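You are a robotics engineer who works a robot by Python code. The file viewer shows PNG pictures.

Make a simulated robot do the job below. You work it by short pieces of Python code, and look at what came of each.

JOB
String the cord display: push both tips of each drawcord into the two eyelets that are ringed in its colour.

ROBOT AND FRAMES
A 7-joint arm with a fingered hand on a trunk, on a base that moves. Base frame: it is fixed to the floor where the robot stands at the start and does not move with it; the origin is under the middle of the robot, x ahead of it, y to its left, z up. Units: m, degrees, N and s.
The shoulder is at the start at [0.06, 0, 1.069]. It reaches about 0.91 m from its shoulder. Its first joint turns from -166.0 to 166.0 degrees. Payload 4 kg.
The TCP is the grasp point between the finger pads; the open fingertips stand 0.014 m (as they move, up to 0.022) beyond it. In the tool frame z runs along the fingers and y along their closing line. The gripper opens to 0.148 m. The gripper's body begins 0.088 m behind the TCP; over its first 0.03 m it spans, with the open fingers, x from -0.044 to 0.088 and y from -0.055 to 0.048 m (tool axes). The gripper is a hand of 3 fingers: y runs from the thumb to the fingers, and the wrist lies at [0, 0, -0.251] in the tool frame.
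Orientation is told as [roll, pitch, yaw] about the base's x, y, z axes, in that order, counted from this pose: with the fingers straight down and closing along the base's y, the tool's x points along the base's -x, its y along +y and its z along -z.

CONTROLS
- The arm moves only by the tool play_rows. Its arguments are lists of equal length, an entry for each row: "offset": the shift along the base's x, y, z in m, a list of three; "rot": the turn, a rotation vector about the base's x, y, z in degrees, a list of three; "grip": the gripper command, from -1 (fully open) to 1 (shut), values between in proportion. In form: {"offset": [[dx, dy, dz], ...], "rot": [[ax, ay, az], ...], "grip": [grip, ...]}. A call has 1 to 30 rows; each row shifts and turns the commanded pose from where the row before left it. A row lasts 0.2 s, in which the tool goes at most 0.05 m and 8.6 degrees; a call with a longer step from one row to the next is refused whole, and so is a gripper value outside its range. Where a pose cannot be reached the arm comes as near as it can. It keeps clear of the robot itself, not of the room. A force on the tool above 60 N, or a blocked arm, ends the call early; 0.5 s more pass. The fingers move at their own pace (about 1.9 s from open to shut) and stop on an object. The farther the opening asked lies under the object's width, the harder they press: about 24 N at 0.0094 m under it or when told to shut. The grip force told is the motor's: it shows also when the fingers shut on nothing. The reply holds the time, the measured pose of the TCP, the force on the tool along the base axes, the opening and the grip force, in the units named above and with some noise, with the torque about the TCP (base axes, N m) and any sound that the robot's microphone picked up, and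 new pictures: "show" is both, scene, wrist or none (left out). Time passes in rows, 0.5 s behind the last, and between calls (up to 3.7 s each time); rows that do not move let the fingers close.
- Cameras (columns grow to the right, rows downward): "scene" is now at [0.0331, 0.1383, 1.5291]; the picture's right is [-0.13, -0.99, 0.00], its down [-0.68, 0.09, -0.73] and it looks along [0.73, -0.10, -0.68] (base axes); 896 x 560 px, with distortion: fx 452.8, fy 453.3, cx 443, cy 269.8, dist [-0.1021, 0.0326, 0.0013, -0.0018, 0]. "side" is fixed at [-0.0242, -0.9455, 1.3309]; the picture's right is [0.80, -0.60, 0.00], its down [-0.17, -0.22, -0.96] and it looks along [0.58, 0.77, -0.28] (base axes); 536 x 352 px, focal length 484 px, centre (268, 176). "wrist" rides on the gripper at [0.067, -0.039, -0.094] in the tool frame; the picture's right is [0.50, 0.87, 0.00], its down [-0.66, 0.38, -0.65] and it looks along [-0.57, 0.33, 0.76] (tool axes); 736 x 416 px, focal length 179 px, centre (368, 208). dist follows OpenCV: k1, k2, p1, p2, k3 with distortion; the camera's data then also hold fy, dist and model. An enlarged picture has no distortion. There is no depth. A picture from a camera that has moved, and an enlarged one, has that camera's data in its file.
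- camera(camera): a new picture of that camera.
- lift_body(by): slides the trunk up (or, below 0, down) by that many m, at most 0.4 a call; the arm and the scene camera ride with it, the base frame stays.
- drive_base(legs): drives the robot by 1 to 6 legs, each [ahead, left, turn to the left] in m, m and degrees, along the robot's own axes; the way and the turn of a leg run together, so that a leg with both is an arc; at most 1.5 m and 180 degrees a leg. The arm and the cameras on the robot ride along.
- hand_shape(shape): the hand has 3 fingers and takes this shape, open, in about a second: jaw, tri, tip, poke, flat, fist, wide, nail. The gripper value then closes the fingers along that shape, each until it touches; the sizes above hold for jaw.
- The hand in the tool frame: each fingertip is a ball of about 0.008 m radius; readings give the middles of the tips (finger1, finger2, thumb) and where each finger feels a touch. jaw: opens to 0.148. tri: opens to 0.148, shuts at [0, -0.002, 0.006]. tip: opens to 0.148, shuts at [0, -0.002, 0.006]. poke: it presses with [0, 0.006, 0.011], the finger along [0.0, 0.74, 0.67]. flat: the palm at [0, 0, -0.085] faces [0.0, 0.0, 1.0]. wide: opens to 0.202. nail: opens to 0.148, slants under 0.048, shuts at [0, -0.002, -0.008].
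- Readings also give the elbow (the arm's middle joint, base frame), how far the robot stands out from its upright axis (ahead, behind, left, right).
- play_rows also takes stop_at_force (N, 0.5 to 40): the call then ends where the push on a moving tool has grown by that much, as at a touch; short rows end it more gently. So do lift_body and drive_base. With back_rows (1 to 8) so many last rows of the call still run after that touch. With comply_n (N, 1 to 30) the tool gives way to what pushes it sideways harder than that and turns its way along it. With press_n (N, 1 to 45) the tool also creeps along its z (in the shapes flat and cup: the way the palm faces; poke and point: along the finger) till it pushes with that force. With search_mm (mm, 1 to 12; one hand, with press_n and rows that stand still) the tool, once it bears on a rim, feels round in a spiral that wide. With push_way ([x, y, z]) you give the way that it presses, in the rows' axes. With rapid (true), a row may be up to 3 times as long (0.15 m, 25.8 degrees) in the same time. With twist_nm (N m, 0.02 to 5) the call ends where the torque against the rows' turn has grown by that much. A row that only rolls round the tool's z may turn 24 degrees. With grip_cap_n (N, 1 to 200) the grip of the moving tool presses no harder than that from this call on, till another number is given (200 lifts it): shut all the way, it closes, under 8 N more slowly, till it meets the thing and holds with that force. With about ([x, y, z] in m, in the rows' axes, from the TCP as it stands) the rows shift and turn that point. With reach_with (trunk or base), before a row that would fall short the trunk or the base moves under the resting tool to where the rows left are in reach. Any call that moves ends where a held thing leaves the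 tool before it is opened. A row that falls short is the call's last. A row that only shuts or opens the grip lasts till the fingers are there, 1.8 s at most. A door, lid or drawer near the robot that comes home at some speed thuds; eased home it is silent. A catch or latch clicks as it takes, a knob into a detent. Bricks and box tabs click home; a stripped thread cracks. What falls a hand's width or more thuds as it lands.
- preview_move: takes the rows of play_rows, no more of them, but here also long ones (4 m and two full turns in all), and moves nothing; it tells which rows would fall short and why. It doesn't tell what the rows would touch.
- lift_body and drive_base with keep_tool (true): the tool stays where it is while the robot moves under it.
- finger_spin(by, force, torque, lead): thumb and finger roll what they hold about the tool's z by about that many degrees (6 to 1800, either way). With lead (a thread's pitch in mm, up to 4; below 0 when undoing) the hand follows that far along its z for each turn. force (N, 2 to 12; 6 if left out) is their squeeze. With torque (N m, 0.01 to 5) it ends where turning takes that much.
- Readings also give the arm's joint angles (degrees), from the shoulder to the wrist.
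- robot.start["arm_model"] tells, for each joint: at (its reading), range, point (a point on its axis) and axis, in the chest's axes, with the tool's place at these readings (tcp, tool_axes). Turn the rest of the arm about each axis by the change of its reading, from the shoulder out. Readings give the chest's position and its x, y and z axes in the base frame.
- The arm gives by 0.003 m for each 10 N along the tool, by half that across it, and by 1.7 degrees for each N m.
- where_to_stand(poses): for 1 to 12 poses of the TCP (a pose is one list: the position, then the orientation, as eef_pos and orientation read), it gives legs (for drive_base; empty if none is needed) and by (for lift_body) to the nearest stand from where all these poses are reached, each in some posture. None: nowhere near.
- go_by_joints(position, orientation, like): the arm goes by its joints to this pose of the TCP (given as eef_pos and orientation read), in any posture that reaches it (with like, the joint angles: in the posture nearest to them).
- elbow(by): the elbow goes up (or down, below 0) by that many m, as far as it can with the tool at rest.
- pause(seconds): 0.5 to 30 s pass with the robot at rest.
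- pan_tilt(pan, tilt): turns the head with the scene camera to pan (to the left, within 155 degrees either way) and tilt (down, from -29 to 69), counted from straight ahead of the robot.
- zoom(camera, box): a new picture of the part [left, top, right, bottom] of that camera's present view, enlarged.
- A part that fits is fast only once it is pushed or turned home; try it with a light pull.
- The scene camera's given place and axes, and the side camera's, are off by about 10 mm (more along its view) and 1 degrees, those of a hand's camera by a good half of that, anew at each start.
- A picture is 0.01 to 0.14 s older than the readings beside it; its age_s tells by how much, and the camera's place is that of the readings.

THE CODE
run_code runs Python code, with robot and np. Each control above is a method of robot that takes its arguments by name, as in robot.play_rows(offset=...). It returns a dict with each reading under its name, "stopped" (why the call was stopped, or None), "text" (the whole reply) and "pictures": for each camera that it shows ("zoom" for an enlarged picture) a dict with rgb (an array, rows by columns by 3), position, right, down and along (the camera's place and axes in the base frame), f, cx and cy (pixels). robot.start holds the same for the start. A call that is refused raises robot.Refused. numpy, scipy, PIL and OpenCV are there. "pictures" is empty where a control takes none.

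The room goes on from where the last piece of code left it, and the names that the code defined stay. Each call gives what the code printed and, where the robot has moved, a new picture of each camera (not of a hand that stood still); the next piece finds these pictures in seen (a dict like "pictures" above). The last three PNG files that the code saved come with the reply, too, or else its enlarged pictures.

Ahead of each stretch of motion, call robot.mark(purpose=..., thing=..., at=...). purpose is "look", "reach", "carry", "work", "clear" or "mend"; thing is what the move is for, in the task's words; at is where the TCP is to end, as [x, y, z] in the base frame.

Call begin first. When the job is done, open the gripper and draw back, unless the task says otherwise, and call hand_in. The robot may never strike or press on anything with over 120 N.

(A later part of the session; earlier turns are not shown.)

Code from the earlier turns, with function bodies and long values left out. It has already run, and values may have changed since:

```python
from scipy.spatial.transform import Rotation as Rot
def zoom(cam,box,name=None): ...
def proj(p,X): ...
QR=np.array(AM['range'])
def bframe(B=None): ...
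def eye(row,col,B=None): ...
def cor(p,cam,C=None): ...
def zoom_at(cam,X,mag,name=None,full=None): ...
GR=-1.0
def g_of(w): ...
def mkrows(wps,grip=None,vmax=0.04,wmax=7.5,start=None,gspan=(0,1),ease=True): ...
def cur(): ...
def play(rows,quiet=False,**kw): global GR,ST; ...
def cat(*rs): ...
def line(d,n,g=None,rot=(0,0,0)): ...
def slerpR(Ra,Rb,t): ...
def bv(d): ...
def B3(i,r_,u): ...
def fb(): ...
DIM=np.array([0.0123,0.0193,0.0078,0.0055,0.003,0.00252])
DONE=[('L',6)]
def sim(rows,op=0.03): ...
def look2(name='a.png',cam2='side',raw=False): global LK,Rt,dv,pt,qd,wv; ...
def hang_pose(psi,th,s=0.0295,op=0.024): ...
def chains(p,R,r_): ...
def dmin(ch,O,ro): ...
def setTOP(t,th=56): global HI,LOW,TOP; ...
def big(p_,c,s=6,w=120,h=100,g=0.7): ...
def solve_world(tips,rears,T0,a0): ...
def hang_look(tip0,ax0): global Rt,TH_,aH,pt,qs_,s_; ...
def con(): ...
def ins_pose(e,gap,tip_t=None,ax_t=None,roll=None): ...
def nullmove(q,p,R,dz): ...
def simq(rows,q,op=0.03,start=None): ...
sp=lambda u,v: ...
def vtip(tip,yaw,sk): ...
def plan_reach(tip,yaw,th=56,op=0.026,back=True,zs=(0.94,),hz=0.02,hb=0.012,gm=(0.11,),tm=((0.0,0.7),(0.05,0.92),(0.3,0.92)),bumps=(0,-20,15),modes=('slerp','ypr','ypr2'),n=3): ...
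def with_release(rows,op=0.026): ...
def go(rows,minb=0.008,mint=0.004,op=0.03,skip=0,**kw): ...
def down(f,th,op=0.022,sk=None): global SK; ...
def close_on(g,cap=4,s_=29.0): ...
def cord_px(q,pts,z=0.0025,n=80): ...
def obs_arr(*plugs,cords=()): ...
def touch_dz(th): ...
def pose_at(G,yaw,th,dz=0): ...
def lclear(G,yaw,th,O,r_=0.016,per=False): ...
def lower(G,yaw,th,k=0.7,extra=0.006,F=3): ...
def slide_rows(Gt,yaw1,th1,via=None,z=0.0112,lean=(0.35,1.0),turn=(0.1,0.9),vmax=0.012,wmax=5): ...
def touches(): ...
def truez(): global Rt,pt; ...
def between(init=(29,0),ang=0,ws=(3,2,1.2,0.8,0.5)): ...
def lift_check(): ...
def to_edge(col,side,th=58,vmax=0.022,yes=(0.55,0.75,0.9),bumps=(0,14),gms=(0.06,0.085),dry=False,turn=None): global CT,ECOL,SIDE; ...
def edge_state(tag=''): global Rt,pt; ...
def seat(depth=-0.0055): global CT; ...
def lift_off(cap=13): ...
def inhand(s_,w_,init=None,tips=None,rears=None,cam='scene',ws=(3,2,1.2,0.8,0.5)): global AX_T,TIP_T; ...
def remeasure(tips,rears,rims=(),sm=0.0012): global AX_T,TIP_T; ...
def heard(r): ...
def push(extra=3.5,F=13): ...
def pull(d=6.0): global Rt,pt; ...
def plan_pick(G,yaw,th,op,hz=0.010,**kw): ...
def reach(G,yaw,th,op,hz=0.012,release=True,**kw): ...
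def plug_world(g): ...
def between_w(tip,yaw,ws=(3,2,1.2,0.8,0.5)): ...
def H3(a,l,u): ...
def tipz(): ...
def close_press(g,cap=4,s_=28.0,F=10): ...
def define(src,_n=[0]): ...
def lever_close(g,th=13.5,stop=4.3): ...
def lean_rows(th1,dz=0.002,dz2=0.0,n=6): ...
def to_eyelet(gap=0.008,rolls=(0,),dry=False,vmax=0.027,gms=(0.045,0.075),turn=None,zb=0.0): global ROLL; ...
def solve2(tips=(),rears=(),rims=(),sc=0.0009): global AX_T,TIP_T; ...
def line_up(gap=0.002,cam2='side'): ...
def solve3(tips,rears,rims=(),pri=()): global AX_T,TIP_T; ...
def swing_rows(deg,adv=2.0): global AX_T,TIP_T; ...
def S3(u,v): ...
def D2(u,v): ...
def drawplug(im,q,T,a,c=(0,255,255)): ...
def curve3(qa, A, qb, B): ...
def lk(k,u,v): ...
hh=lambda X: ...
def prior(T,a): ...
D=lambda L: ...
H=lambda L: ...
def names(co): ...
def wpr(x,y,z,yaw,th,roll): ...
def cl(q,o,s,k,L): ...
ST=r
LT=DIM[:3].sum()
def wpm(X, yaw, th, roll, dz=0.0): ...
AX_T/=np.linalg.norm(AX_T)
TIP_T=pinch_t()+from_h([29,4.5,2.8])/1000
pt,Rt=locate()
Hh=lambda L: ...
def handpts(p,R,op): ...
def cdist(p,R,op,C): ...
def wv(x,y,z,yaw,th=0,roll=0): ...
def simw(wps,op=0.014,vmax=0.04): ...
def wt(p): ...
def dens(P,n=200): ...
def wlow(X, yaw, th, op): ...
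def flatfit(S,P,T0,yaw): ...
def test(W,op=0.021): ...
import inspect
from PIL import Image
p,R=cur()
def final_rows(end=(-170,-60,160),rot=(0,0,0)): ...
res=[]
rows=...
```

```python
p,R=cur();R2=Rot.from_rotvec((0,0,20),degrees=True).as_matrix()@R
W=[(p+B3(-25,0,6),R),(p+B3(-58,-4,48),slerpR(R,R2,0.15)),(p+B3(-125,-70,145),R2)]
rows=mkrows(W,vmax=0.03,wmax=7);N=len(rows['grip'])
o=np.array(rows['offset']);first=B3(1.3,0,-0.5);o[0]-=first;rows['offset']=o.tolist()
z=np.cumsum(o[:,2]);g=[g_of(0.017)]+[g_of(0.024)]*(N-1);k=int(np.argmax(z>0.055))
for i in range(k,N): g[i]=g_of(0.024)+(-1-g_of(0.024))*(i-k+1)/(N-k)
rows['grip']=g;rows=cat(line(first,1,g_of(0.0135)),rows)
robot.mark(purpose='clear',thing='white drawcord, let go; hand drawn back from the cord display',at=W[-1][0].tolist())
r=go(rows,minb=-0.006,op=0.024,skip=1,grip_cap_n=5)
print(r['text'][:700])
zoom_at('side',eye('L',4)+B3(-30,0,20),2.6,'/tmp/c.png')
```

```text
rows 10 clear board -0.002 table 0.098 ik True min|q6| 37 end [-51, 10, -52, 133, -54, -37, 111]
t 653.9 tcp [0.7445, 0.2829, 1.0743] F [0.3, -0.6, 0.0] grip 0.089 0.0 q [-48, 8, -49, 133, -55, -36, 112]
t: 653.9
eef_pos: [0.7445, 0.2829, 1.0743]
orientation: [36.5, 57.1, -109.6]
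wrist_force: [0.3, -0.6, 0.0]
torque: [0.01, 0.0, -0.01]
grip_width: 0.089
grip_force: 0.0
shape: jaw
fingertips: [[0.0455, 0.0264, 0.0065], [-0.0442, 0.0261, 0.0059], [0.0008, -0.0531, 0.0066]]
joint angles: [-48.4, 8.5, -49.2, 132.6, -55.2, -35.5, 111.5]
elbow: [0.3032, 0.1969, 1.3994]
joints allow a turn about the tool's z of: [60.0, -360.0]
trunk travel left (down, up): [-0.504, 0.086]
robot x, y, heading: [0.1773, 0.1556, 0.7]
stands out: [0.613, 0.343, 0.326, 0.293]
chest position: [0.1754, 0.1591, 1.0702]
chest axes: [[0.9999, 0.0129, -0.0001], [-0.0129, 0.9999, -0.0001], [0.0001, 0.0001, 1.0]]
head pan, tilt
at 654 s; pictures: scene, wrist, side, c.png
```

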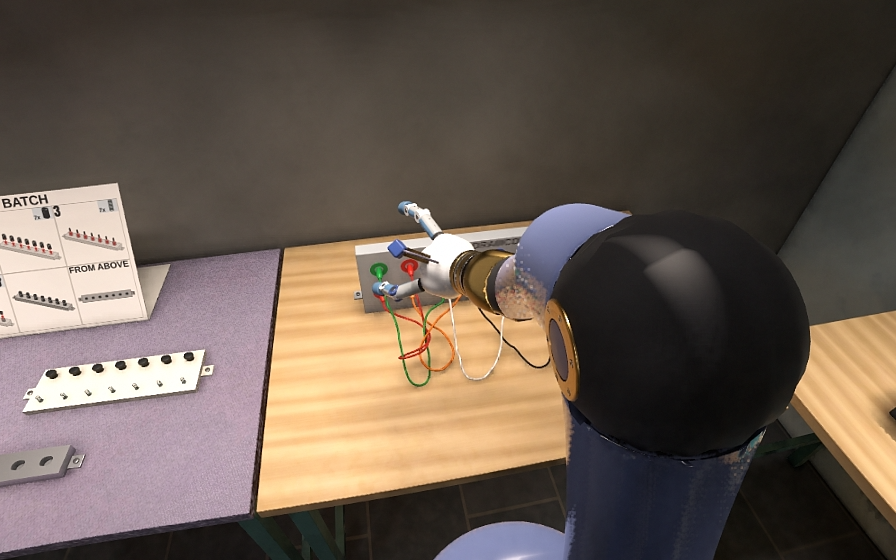

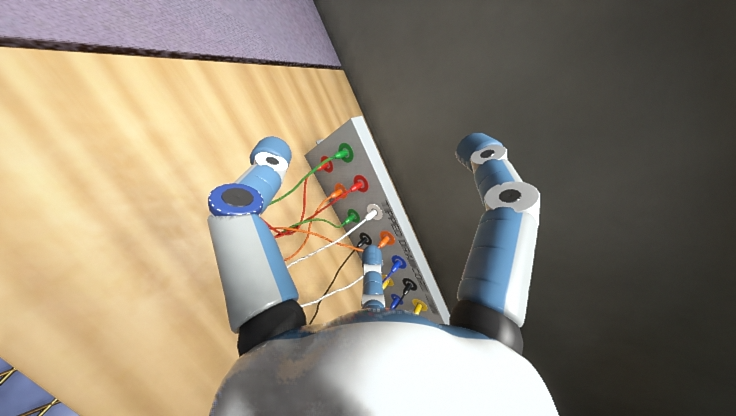

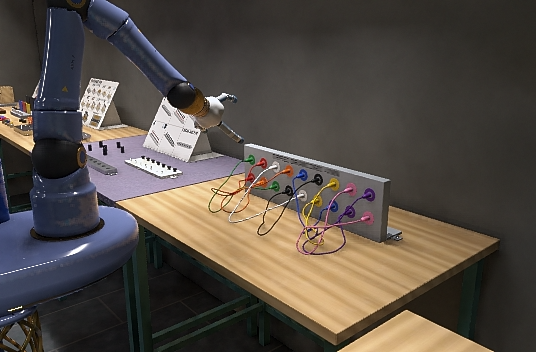

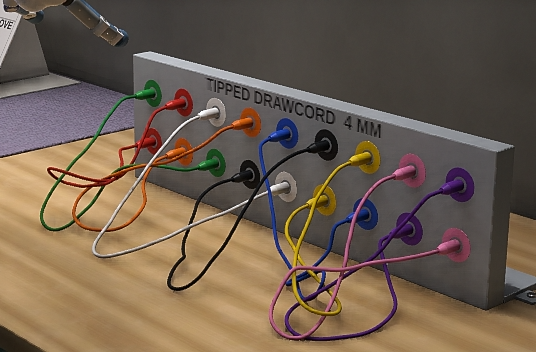

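```python
import cv2
n,rv,u=bframe()
def tile(cam,e,half=17):
    X=eye(*e)-n*0.012
    q=robot.camera(camera=cam)['pictures'][cam] if cam not in _base else _base[cam]
    _base[cam]=q
    uv=proj(q,X)[0];W_,H_=q['rgb'].shape[1],q['rgb'].shape[0]
    bw=W_/8;bh=H_/8
    z=robot.zoom(camera=cam,box=[float(uv[0]-bw/2),float(uv[1]-bh/2),float(uv[0]+bw/2),float(uv[1]+bh/2)])['pictures']['zoom']
    c=proj(z,X)[0];s=z['f']/np.linalg.norm(X-z['position'])*0.032
    k=300/(2*s);M=np.array([[k,0,150-k*c[0]],[0,k,150-k*c[1]]])
    im=cv2.warpAffine(z['rgb'],M,(300,300),flags=cv2.INTER_CUBIC)
    cv2.putText(im,'%s%d'%e,(5,22),0,0.7,(0,255,255),2)
    return im
_base={}
T_={(r_,c_):tile('side',(r_,c_)) for r_ in 'UL' for c_ in range(9)}
for name,cs in (('a',range(0,3)),('b',range(3,6)),('c',range(6,9))):
    im=np.vstack([np.hstack([T_[(r_,c_)] for c_ in cs]) for r_ in 'UL'])
    Image.fromarray(im).resize((1200,800),Image.LANCZOS).save('/tmp/%s.png'%name)
```

```text
at 655 s; pictures: a.png, b.png, c.png
```

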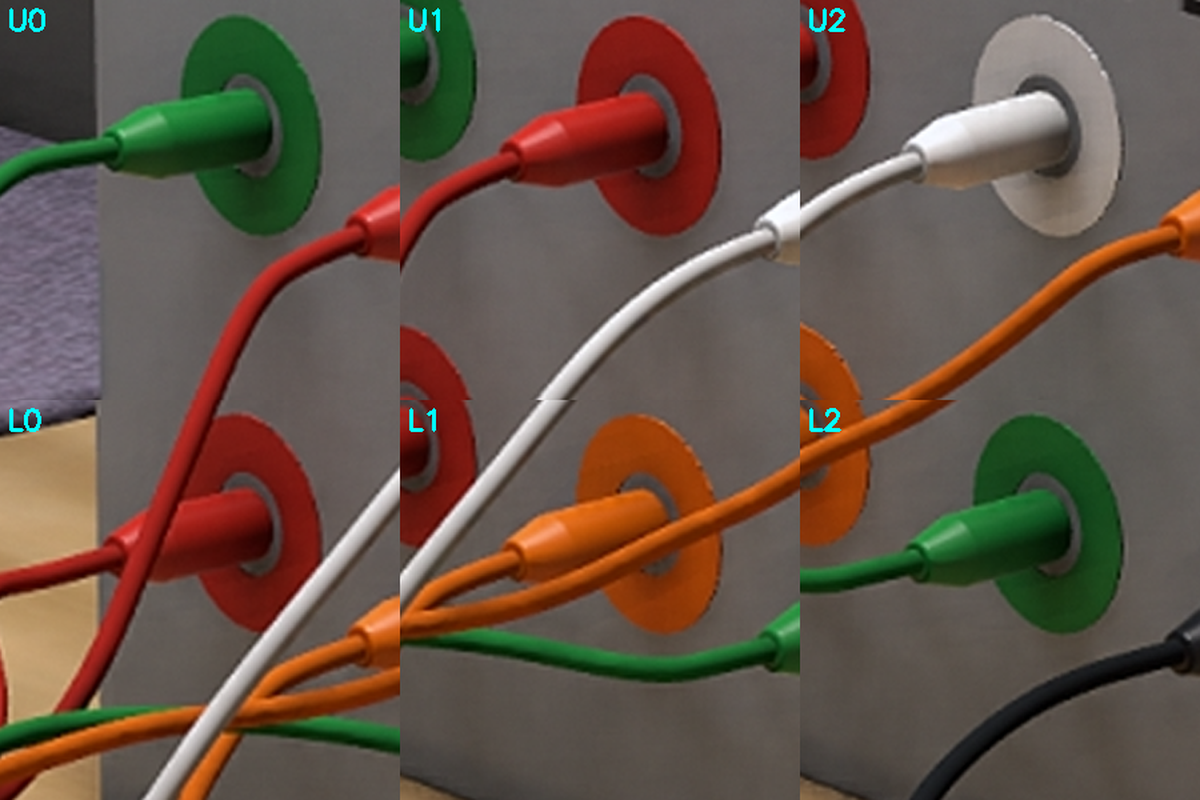

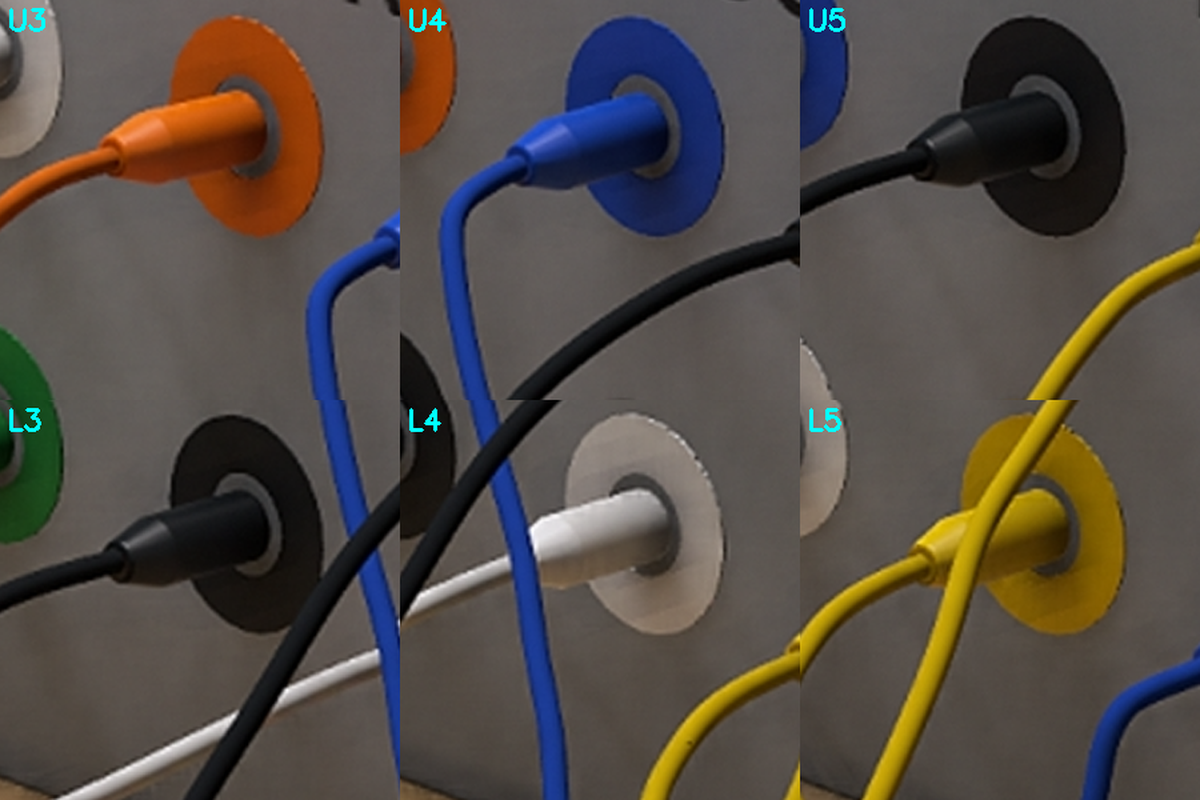

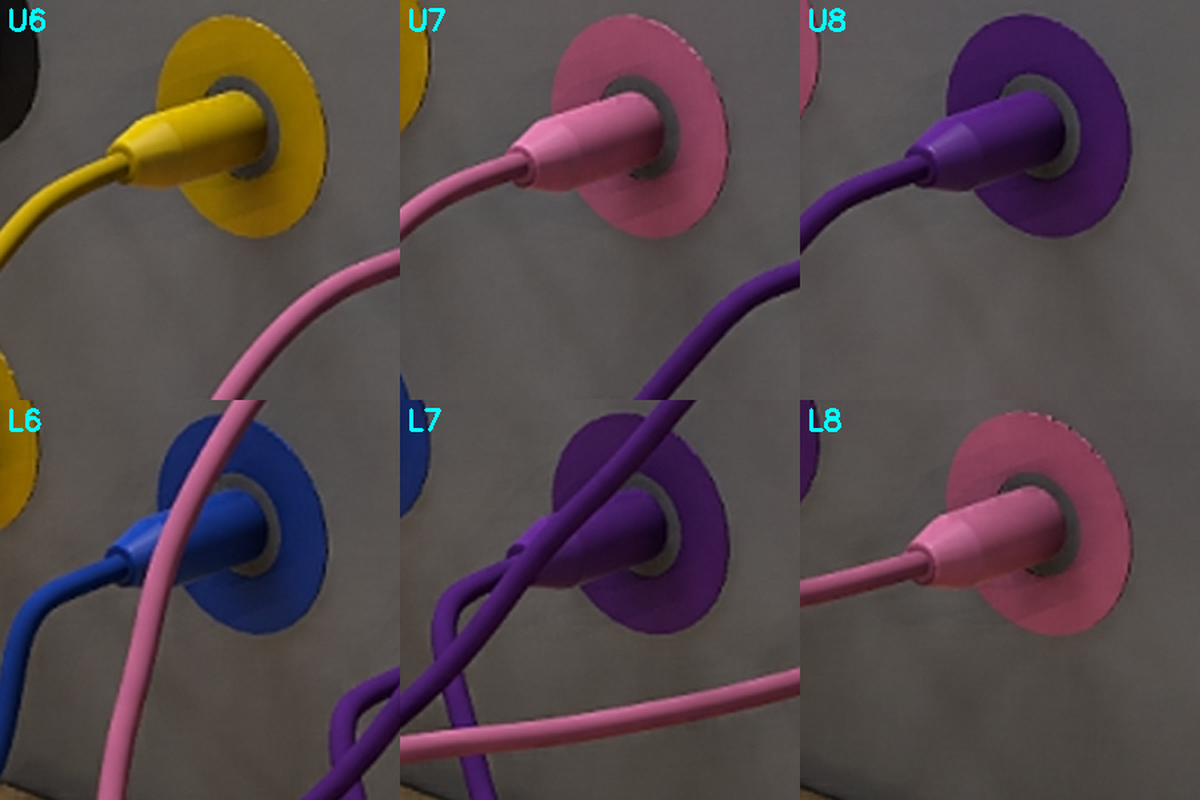

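```python
print(DIM,LT)
from scipy.ndimage import map_coordinates
def zz(cam,e,div=8):
    X=eye(*e)-n*0.010;q=_base[cam];uv=proj(q,X)[0];W_,H_=q['rgb'].shape[1],q['rgb'].shape[0];bw=W_/div;bh=H_/div
    return [robot.zoom(camera=cam,box=[float(uv[0]-bw/2),float(uv[1]-bh/2),float(uv[0]+bw/2),float(uv[1]+bh/2)])['pictures']['zoom'] for _ in range(3)]
ZZ={(r_,c_):zz('side',(r_,c_)) for r_ in 'UL' for c_ in range(9)}
def rect(e):
    # picture warped so that the plug's axis runs along x, in mm of axial travel
    zs=ZZ[e];z=zs[0];im=np.mean([a['rgb'].astype(float) for a in zs],0)
    h=eye(*e);c=proj(z,h)[0];ax=(proj(z,h)[0]-proj(z,h-n*0.02)[0])/20;s=z['f']/np.linalg.norm(h-z['position'])/1000
    pv=np.array([-ax[1],ax[0]]);pv*=s/np.linalg.norm(pv)
    xs=np.arange(-36,20,0.1);ys=np.arange(-10,10,0.1)
    U=c[0]+xs[None]*ax[0]+ys[:,None]*pv[0];V=c[1]+xs[None]*ax[1]+ys[:,None]*pv[1]
    o=np.stack([map_coordinates(im[...,k],[V,U],order=1) for k in range(3)],-1)
    v=(h-z['position']);v/=np.linalg.norm(v);th=np.arccos(v@n)
    return o,th
OUT={}
for e in ZZ:
    o,th=rect(e);o=np.clip(255*(o/255)**0.7,0,255).astype(np.uint8).copy();ct=1/np.tan(th)
    for x,colr in ((-(LT-DIM[0])*1000,(0,255,255)),(0,(255,255,0))):
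        px=int(round((x+36)*10));cv2.line(o,(px,0),(px,25),colr,1);cv2.line(o,(px,175),(px,199),colr,1)
    cv2.putText(o,'%s%d %.0f'%(e+(np.degrees(th),)),(5,22),0,0.6,(0,255,255),2);OUT[e]=o
for name,cs in (('a',range(0,3)),('b',range(3,6)),('c',range(6,9))):
    Image.fromarray(np.vstack([np.hstack([OUT[(r_,c_)] for r_ in 'UL']) for c_ in cs])).save('/tmp/%s.png'%name)
```

```text
[0.0123 0.0197 0.008  0.0058 0.0032 0.0025] 0.04
at 655 s; pictures: a.png, b.png, c.png
```

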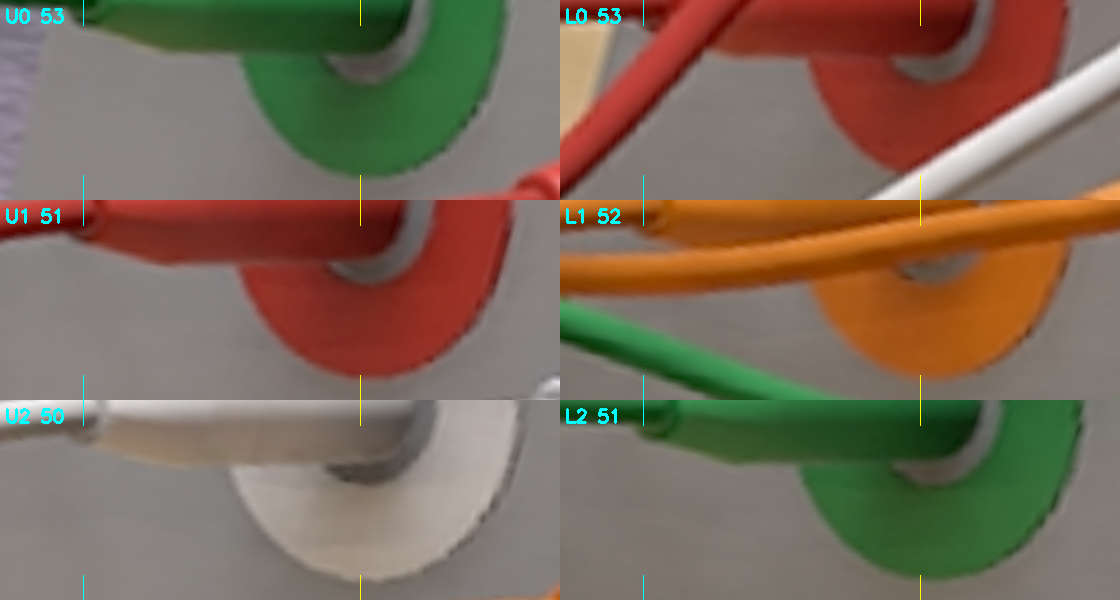

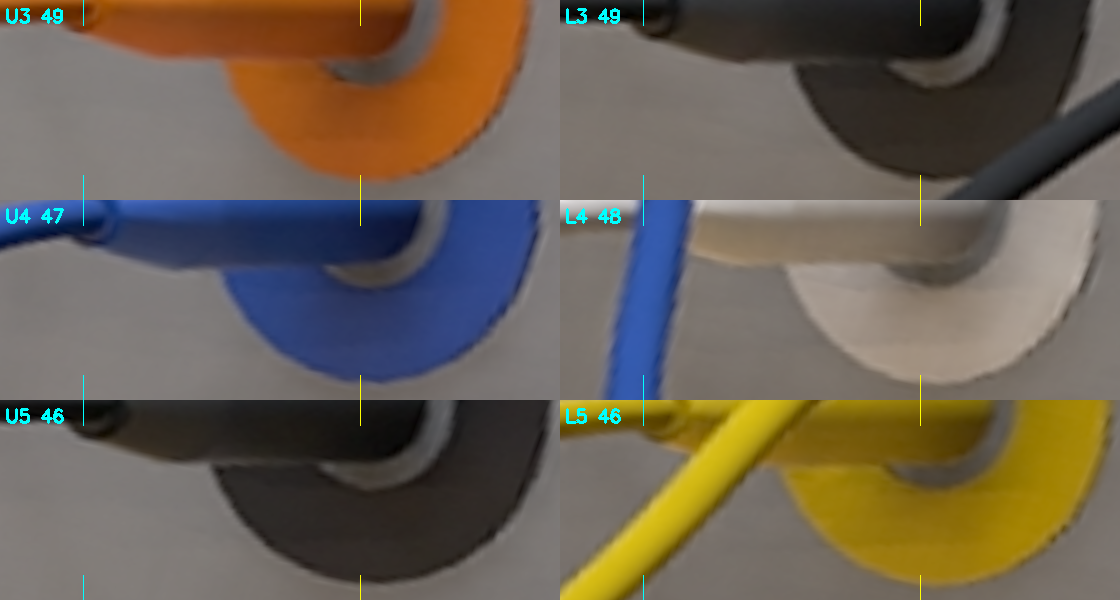

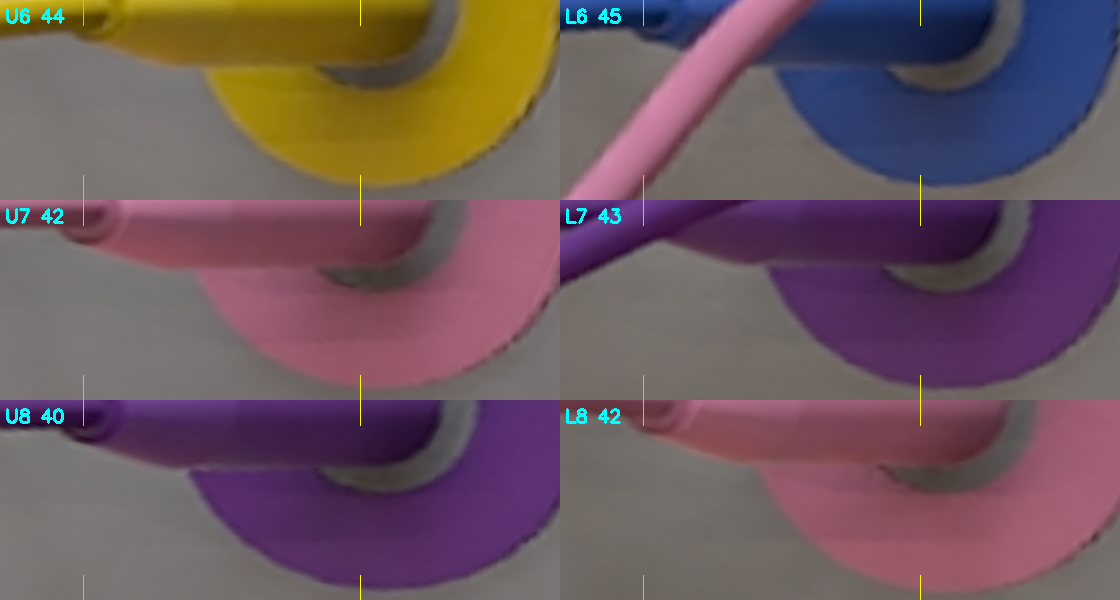

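```python
def rect(e,cam='side',Z=None):
    zs=(Z or ZZ)[e];z=cor(zs[0],cam);im=np.mean([a['rgb'].astype(float) for a in zs],0)
    h=eye(*e);c=proj(z,h)[0];ax=(proj(z,h)[0]-proj(z,h-n*0.02)[0])/20;s=z['f']/np.linalg.norm(h-z['position'])/1000
    pv=np.array([-ax[1],ax[0]]);pv*=s/np.linalg.norm(pv)
    xs=np.arange(-36,20,0.1);ys=np.arange(-10,10,0.1)
    U=c[0]+xs[None]*ax[0]+ys[:,None]*pv[0];V=c[1]+xs[None]*ax[1]+ys[:,None]*pv[1]
    o=np.stack([map_coordinates(im[...,k],[V,U],order=1) for k in range(3)],-1)
    v=(h-z['position']);v/=np.linalg.norm(v);th=np.arccos(v@n)
    return o,th
OUT={};RAW={}
for e in ZZ:
    o,th=rect(e);RAW[e]=(o,th);o=np.clip(255*(o/255)**0.7,0,255).astype(np.uint8).copy()
    for x,colr in ((-(LT-DIM[0])*1000,(0,255,255)),(0,(255,255,0))):
        px=int(round((x+36)*10));cv2.line(o,(px,0),(px,25),colr,1);cv2.line(o,(px,175),(px,199),colr,1)
    cv2.putText(o,'%s%d %.0f'%(e+(np.degrees(th),)),(5,22),0,0.6,(0,255,255),2);OUT[e]=o
for name,cs in (('a',range(0,3)),('b',range(3,6)),('c',range(6,9))):
    Image.fromarray(np.vstack([np.hstack([OUT[(r_,c_)] for r_ in 'UL']) for c_ in cs])).save('/tmp/%s.png'%name)
```

```text
at 655 s; pictures: a.png, b.png, c.png
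```

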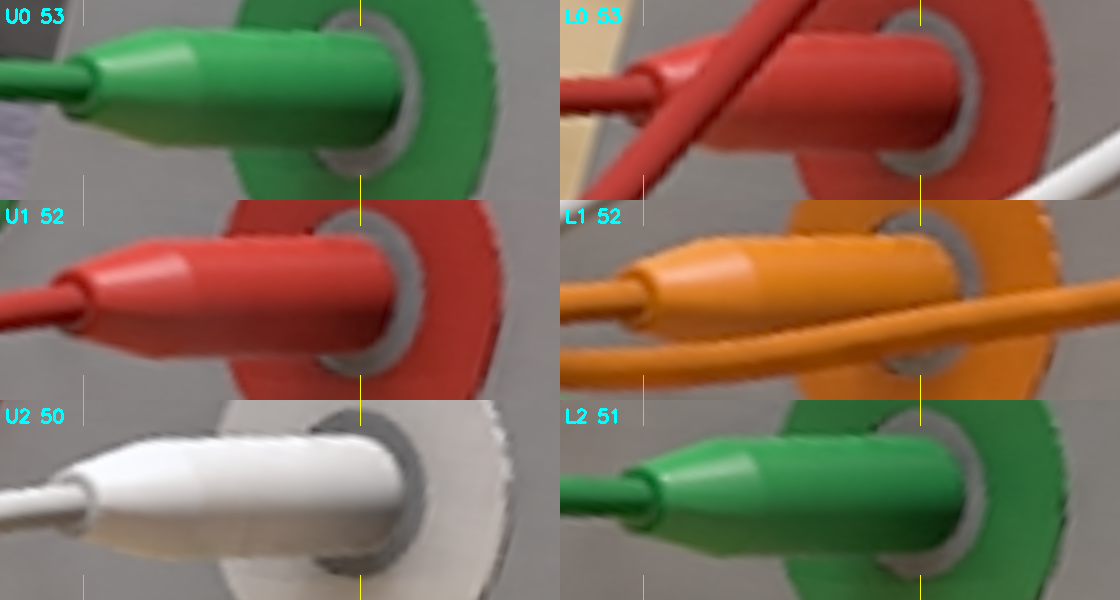

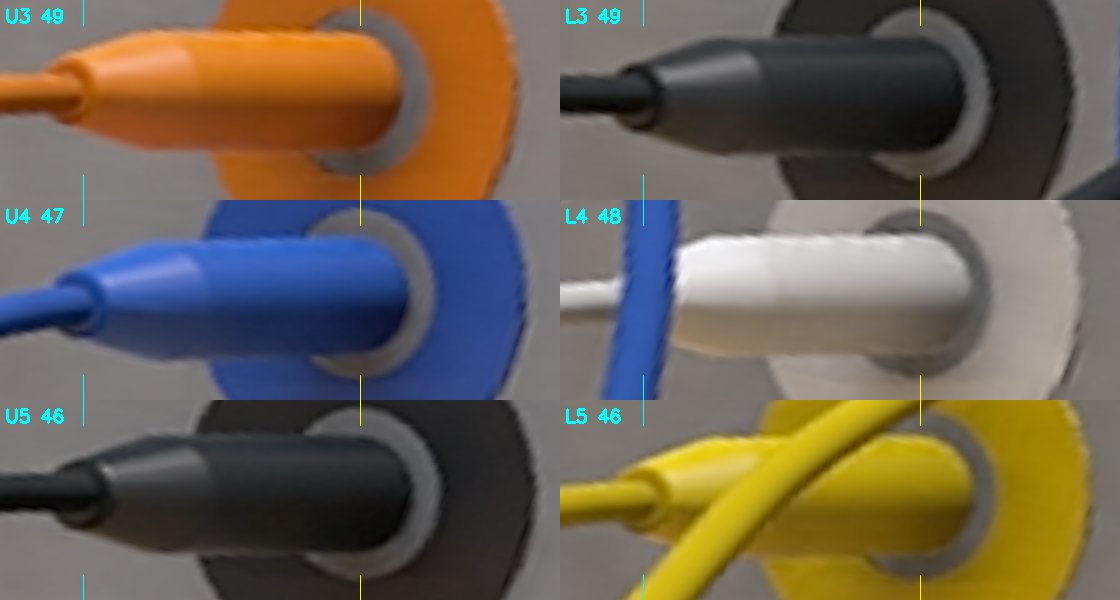

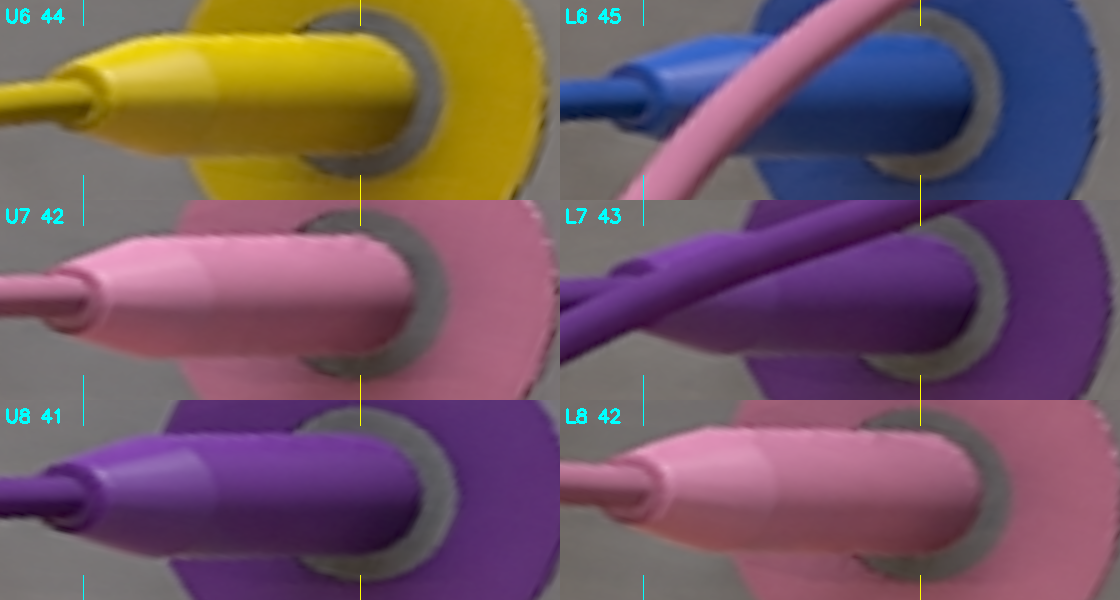

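```python
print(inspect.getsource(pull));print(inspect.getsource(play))
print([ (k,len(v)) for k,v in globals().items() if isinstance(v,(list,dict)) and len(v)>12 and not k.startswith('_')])
_base['wrist']=robot.camera(camera='wrist')['pictures']['wrist']
ES=[('U',0),('L',0),('U',1),('L',1),('U',2),('L',2),('U',3),('U',4),('U',5),('U',6)]
ZW={e:zz('wrist',e) for e in ES}
OW={};RW={}
for e in ES:
    o,th=rect(e,'wrist',ZW);RW[e]=(o,th);o=np.clip(255*(o/255)**0.8,0,255).astype(np.uint8).copy()
    cv2.putText(o,'%s%d %.0f'%(e+(np.degrees(th),)),(5,22),0,0.6,(0,255,255),2);OW[e]=o
Image.fromarray(np.vstack([np.hstack([OW[ES[2*i]],OW[ES[2*i+1]]]) for i in range(5)])).save('/tmp/a.png')
```

```text
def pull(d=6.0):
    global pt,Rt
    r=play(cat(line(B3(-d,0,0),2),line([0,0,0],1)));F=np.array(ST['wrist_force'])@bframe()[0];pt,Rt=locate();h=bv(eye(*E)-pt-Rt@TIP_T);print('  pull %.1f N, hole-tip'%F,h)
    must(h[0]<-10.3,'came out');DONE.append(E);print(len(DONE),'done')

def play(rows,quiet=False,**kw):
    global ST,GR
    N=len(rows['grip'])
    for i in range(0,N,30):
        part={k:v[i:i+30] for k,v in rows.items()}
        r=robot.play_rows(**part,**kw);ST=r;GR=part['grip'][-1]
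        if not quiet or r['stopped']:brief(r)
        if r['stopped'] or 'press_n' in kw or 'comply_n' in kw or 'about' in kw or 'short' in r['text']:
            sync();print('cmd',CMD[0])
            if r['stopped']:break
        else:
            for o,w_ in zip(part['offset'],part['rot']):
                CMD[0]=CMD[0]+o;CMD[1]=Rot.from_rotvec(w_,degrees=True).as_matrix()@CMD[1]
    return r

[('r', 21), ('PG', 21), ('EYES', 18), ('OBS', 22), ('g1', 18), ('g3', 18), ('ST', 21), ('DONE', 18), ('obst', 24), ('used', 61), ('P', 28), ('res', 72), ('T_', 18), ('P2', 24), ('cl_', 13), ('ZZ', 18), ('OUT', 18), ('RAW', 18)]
at 655 s; pictures: a.png
```

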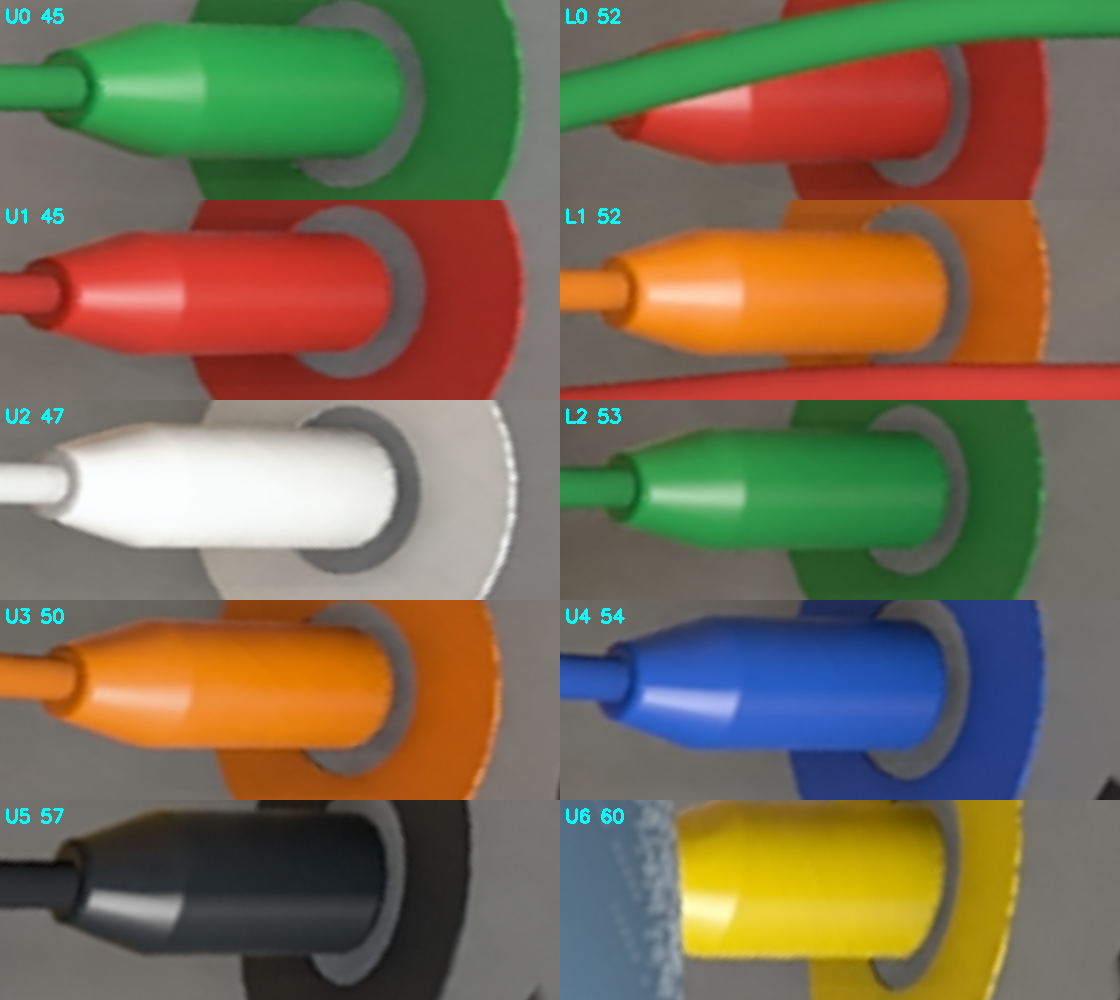

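```python
print('pt',pt,'centre rel U2',bv(pt+Rt@np.array([0,0,0.006])-eye('U',2)),TIP_T,AX_T)
print(Rt.round(3));print(cur()[0],GR)
zoom('wrist',(200,100,460,320),'/tmp/a.png')
```

```text
    pt,Rt=locate();wv=zoom('wrist',WB);dv=zoom_at(cam2,eye(*E)-0.012*bframe()[0],6);qd=local_cam(dv,cam2);qw=wworld(wv,(pt,Rt))
    T=pt+Rt@TIP_T;a=Rt@AX_T;ims=[];LK=[]
    for q,p_,s,w,h in((qd,dv,4.2,143,100) if cam2=='side' else (qd,dv,3,200,140),(qw,wv,1.2,500,350)):
        hh=proj(q,eye(*E))[0];c=proj(q,T-a*0.019)[0];im,o=cropat(p_,c,s,w,h);im=np.ascontiguousarray(im)
        for H in hulls(q,T,a):
            for u in resamp(H,40):cv2.circle(im,tuple(int(x) for x in (u-o[:2])*s),1,(0,255,255),-1)
        cc=(hh-o[:2])*s;cv2.drawMarker(im,(int(cc[0]),int(cc[1])),(255,0,0),cv2.MARKER_CROSS,10,1);ims.append(im);LK.append((q,o))
    Image.fromarray(np.hstack(ims)).save(name);print('hole - tip',bv(eye(*E)-T),'axis',bv(a)/1000,'cmd-true',bv(cur()[0]-pt))

pt [0.8746 0.2214 0.9277] centre rel U2 [-16.    0.7   1. ] [0.0104 0.0069 0.0311] [0.3699 0.2462 0.8959]
[[ 0.347  0.296  0.89 ]
 [ 0.412 -0.901  0.139]
 [ 0.843  0.318 -0.434]]
[0.7437 0.2844 1.0701] -1.0
at 655 s; pictures: a.png
```

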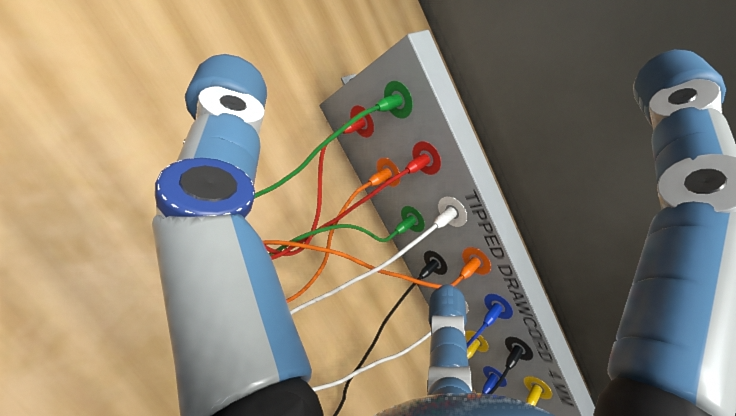

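```python
R_g=Rt.copy();c6=np.array([0,0,0.006]);E=('U',1);COL='red'
Pg=eye(*E)+B3(-17.5,0,0)-R_g@c6          # true TCP for the grip
AX_T=R_g.T@n;TIP_T=R_g.T@(eye(*E)+n*0.0113-Pg)
Rc=Rot.from_rotvec((0,0,-20),degrees=True).as_matrix()@cur()[1]
offs=B3(-0.6,0.3,-2.0)
W=[(Pg+offs+B3(-50,-2,58),slerpR(cur()[1],Rc,0.8)),(Pg+offs+B3(-15,0,15),Rc)]
rows=mkrows(W,vmax=0.021,wmax=5);rows['grip']=[g_of(0.025)]*len(rows['grip'])
robot.mark(purpose='reach',thing='red drawcord tip that stands 1 mm proud in its upper eyelet',at=Pg.tolist())
go(rows,minb=0.003,op=0.025)
look2('/tmp/a.png');print('centre',bv(pt+Rt@c6-eye(*E)),ST['grip_width'])
```

```text
rows 10 clear board 0.014 table 0.113 ik True min|q6| 37 end [-48, 46, -45, 117, -13, -39, 109]
t 657.1 tcp [0.853, 0.2832, 0.9407] F [-0.6, 0.4, 0.0] grip 0.0246 0.0 q [-49, 47, -46, 117, -15, -40, 112]
hole - tip [  3.4   0.4 -13.3] axis [ 1.     -0.0038 -0.0008] cmd-true [-0.9  0.6 -0.3]
centre [-32.2  -0.3  13.3] 0.0246
at 657 s; pictures: scene, wrist, side, a.png
```

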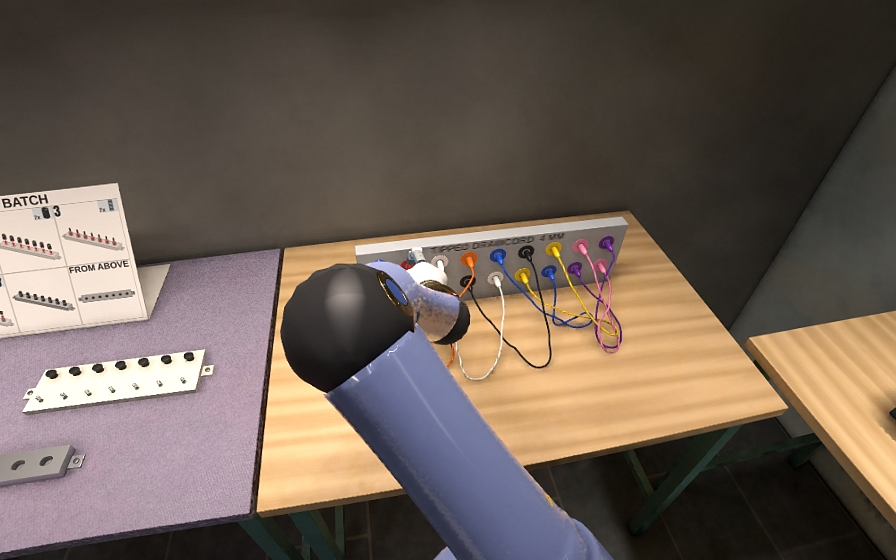

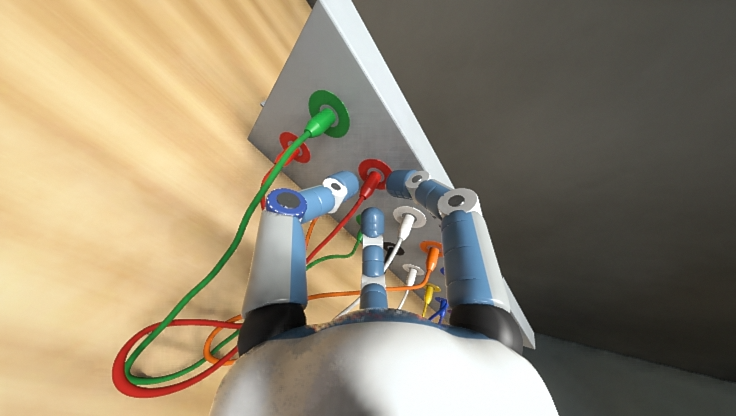

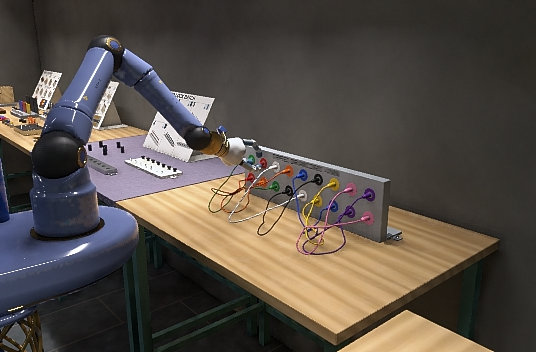

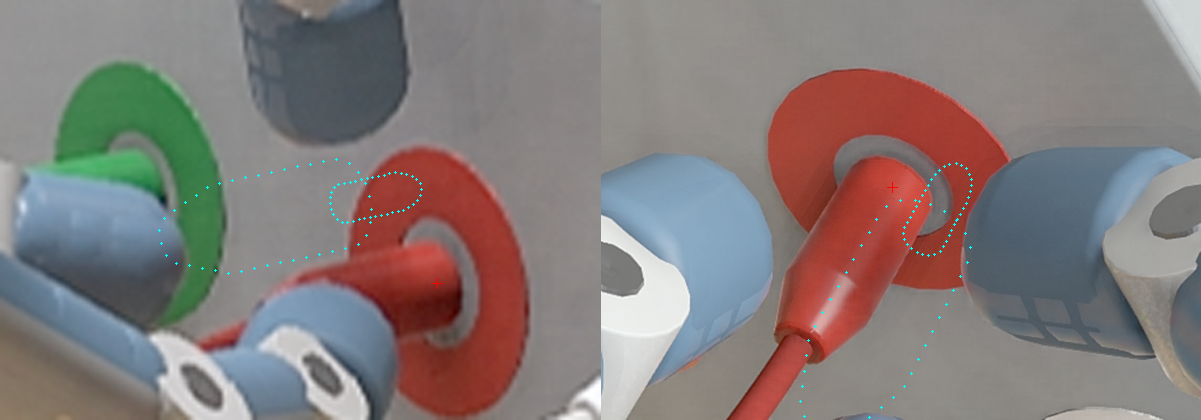

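```python
d=eye(*E)+B3(-17.5,0,-0.3)-(pt+Rt@c6);print(bv(d))
p,R=cur()
rows=mkrows([(p+d,R)],vmax=0.008,grip=g_of(0.020))
r=go(rows,minb=-0.008,op=0.022);con();look2('/tmp/a.png');print('centre',bv(pt+Rt@c6-eye(*E)),fb())
_base['scene']=robot.camera(camera='scene')['pictures']['scene']
ES=[('U',3),('L',3),('U',4),('L',4),('U',5),('L',5),('U',6),('L',6),('U',7),('L',7),('U',8),('L',8)]
ZS={e:zz('scene',e) for e in ES}
OS={}
for e in ES:
    o,th=rect(e,'scene',ZS);o=np.clip(255*(o/255)**0.7,0,255).astype(np.uint8).copy()
    cv2.putText(o,'%s%d %.0f'%(e+(np.degrees(th),)),(5,22),0,0.6,(0,255,255),2);OS[e]=o
Image.fromarray(np.vstack([np.hstack([OS[ES[2*i]],OS[ES[2*i+1]]]) for i in range(6)])).save('/tmp/b.png')
```

```text
[ 14.7   0.3 -13.6]
  rows 4 clear board 0.000 table 0.100 ik True min|q6| 40 end [-47, 50, -45, 114, -14, -40, 113]
t 658.3 tcp [0.8691, 0.2824, 0.9279] F [0.4, 0.7, 0.2] grip 0.0198 0.1 q [-47, 50, -45, 114, -14, -40, 112]
  centres [[16.8, 0.0, 19.8], [-0.5, -15.7, -1.1], [-0.6, 15.6, -0.1]] contacts []
hole - tip [-12.4  -0.9  -0.8] axis [ 1.     -0.0029 -0.0008] cmd-true [-2.1 -0.4 -1.4]
centre [-16.4   1.    0.8] [ 0.4 -0.7  0.2]
at 658 s; pictures: scene, wrist, side, a.png, b.png
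```

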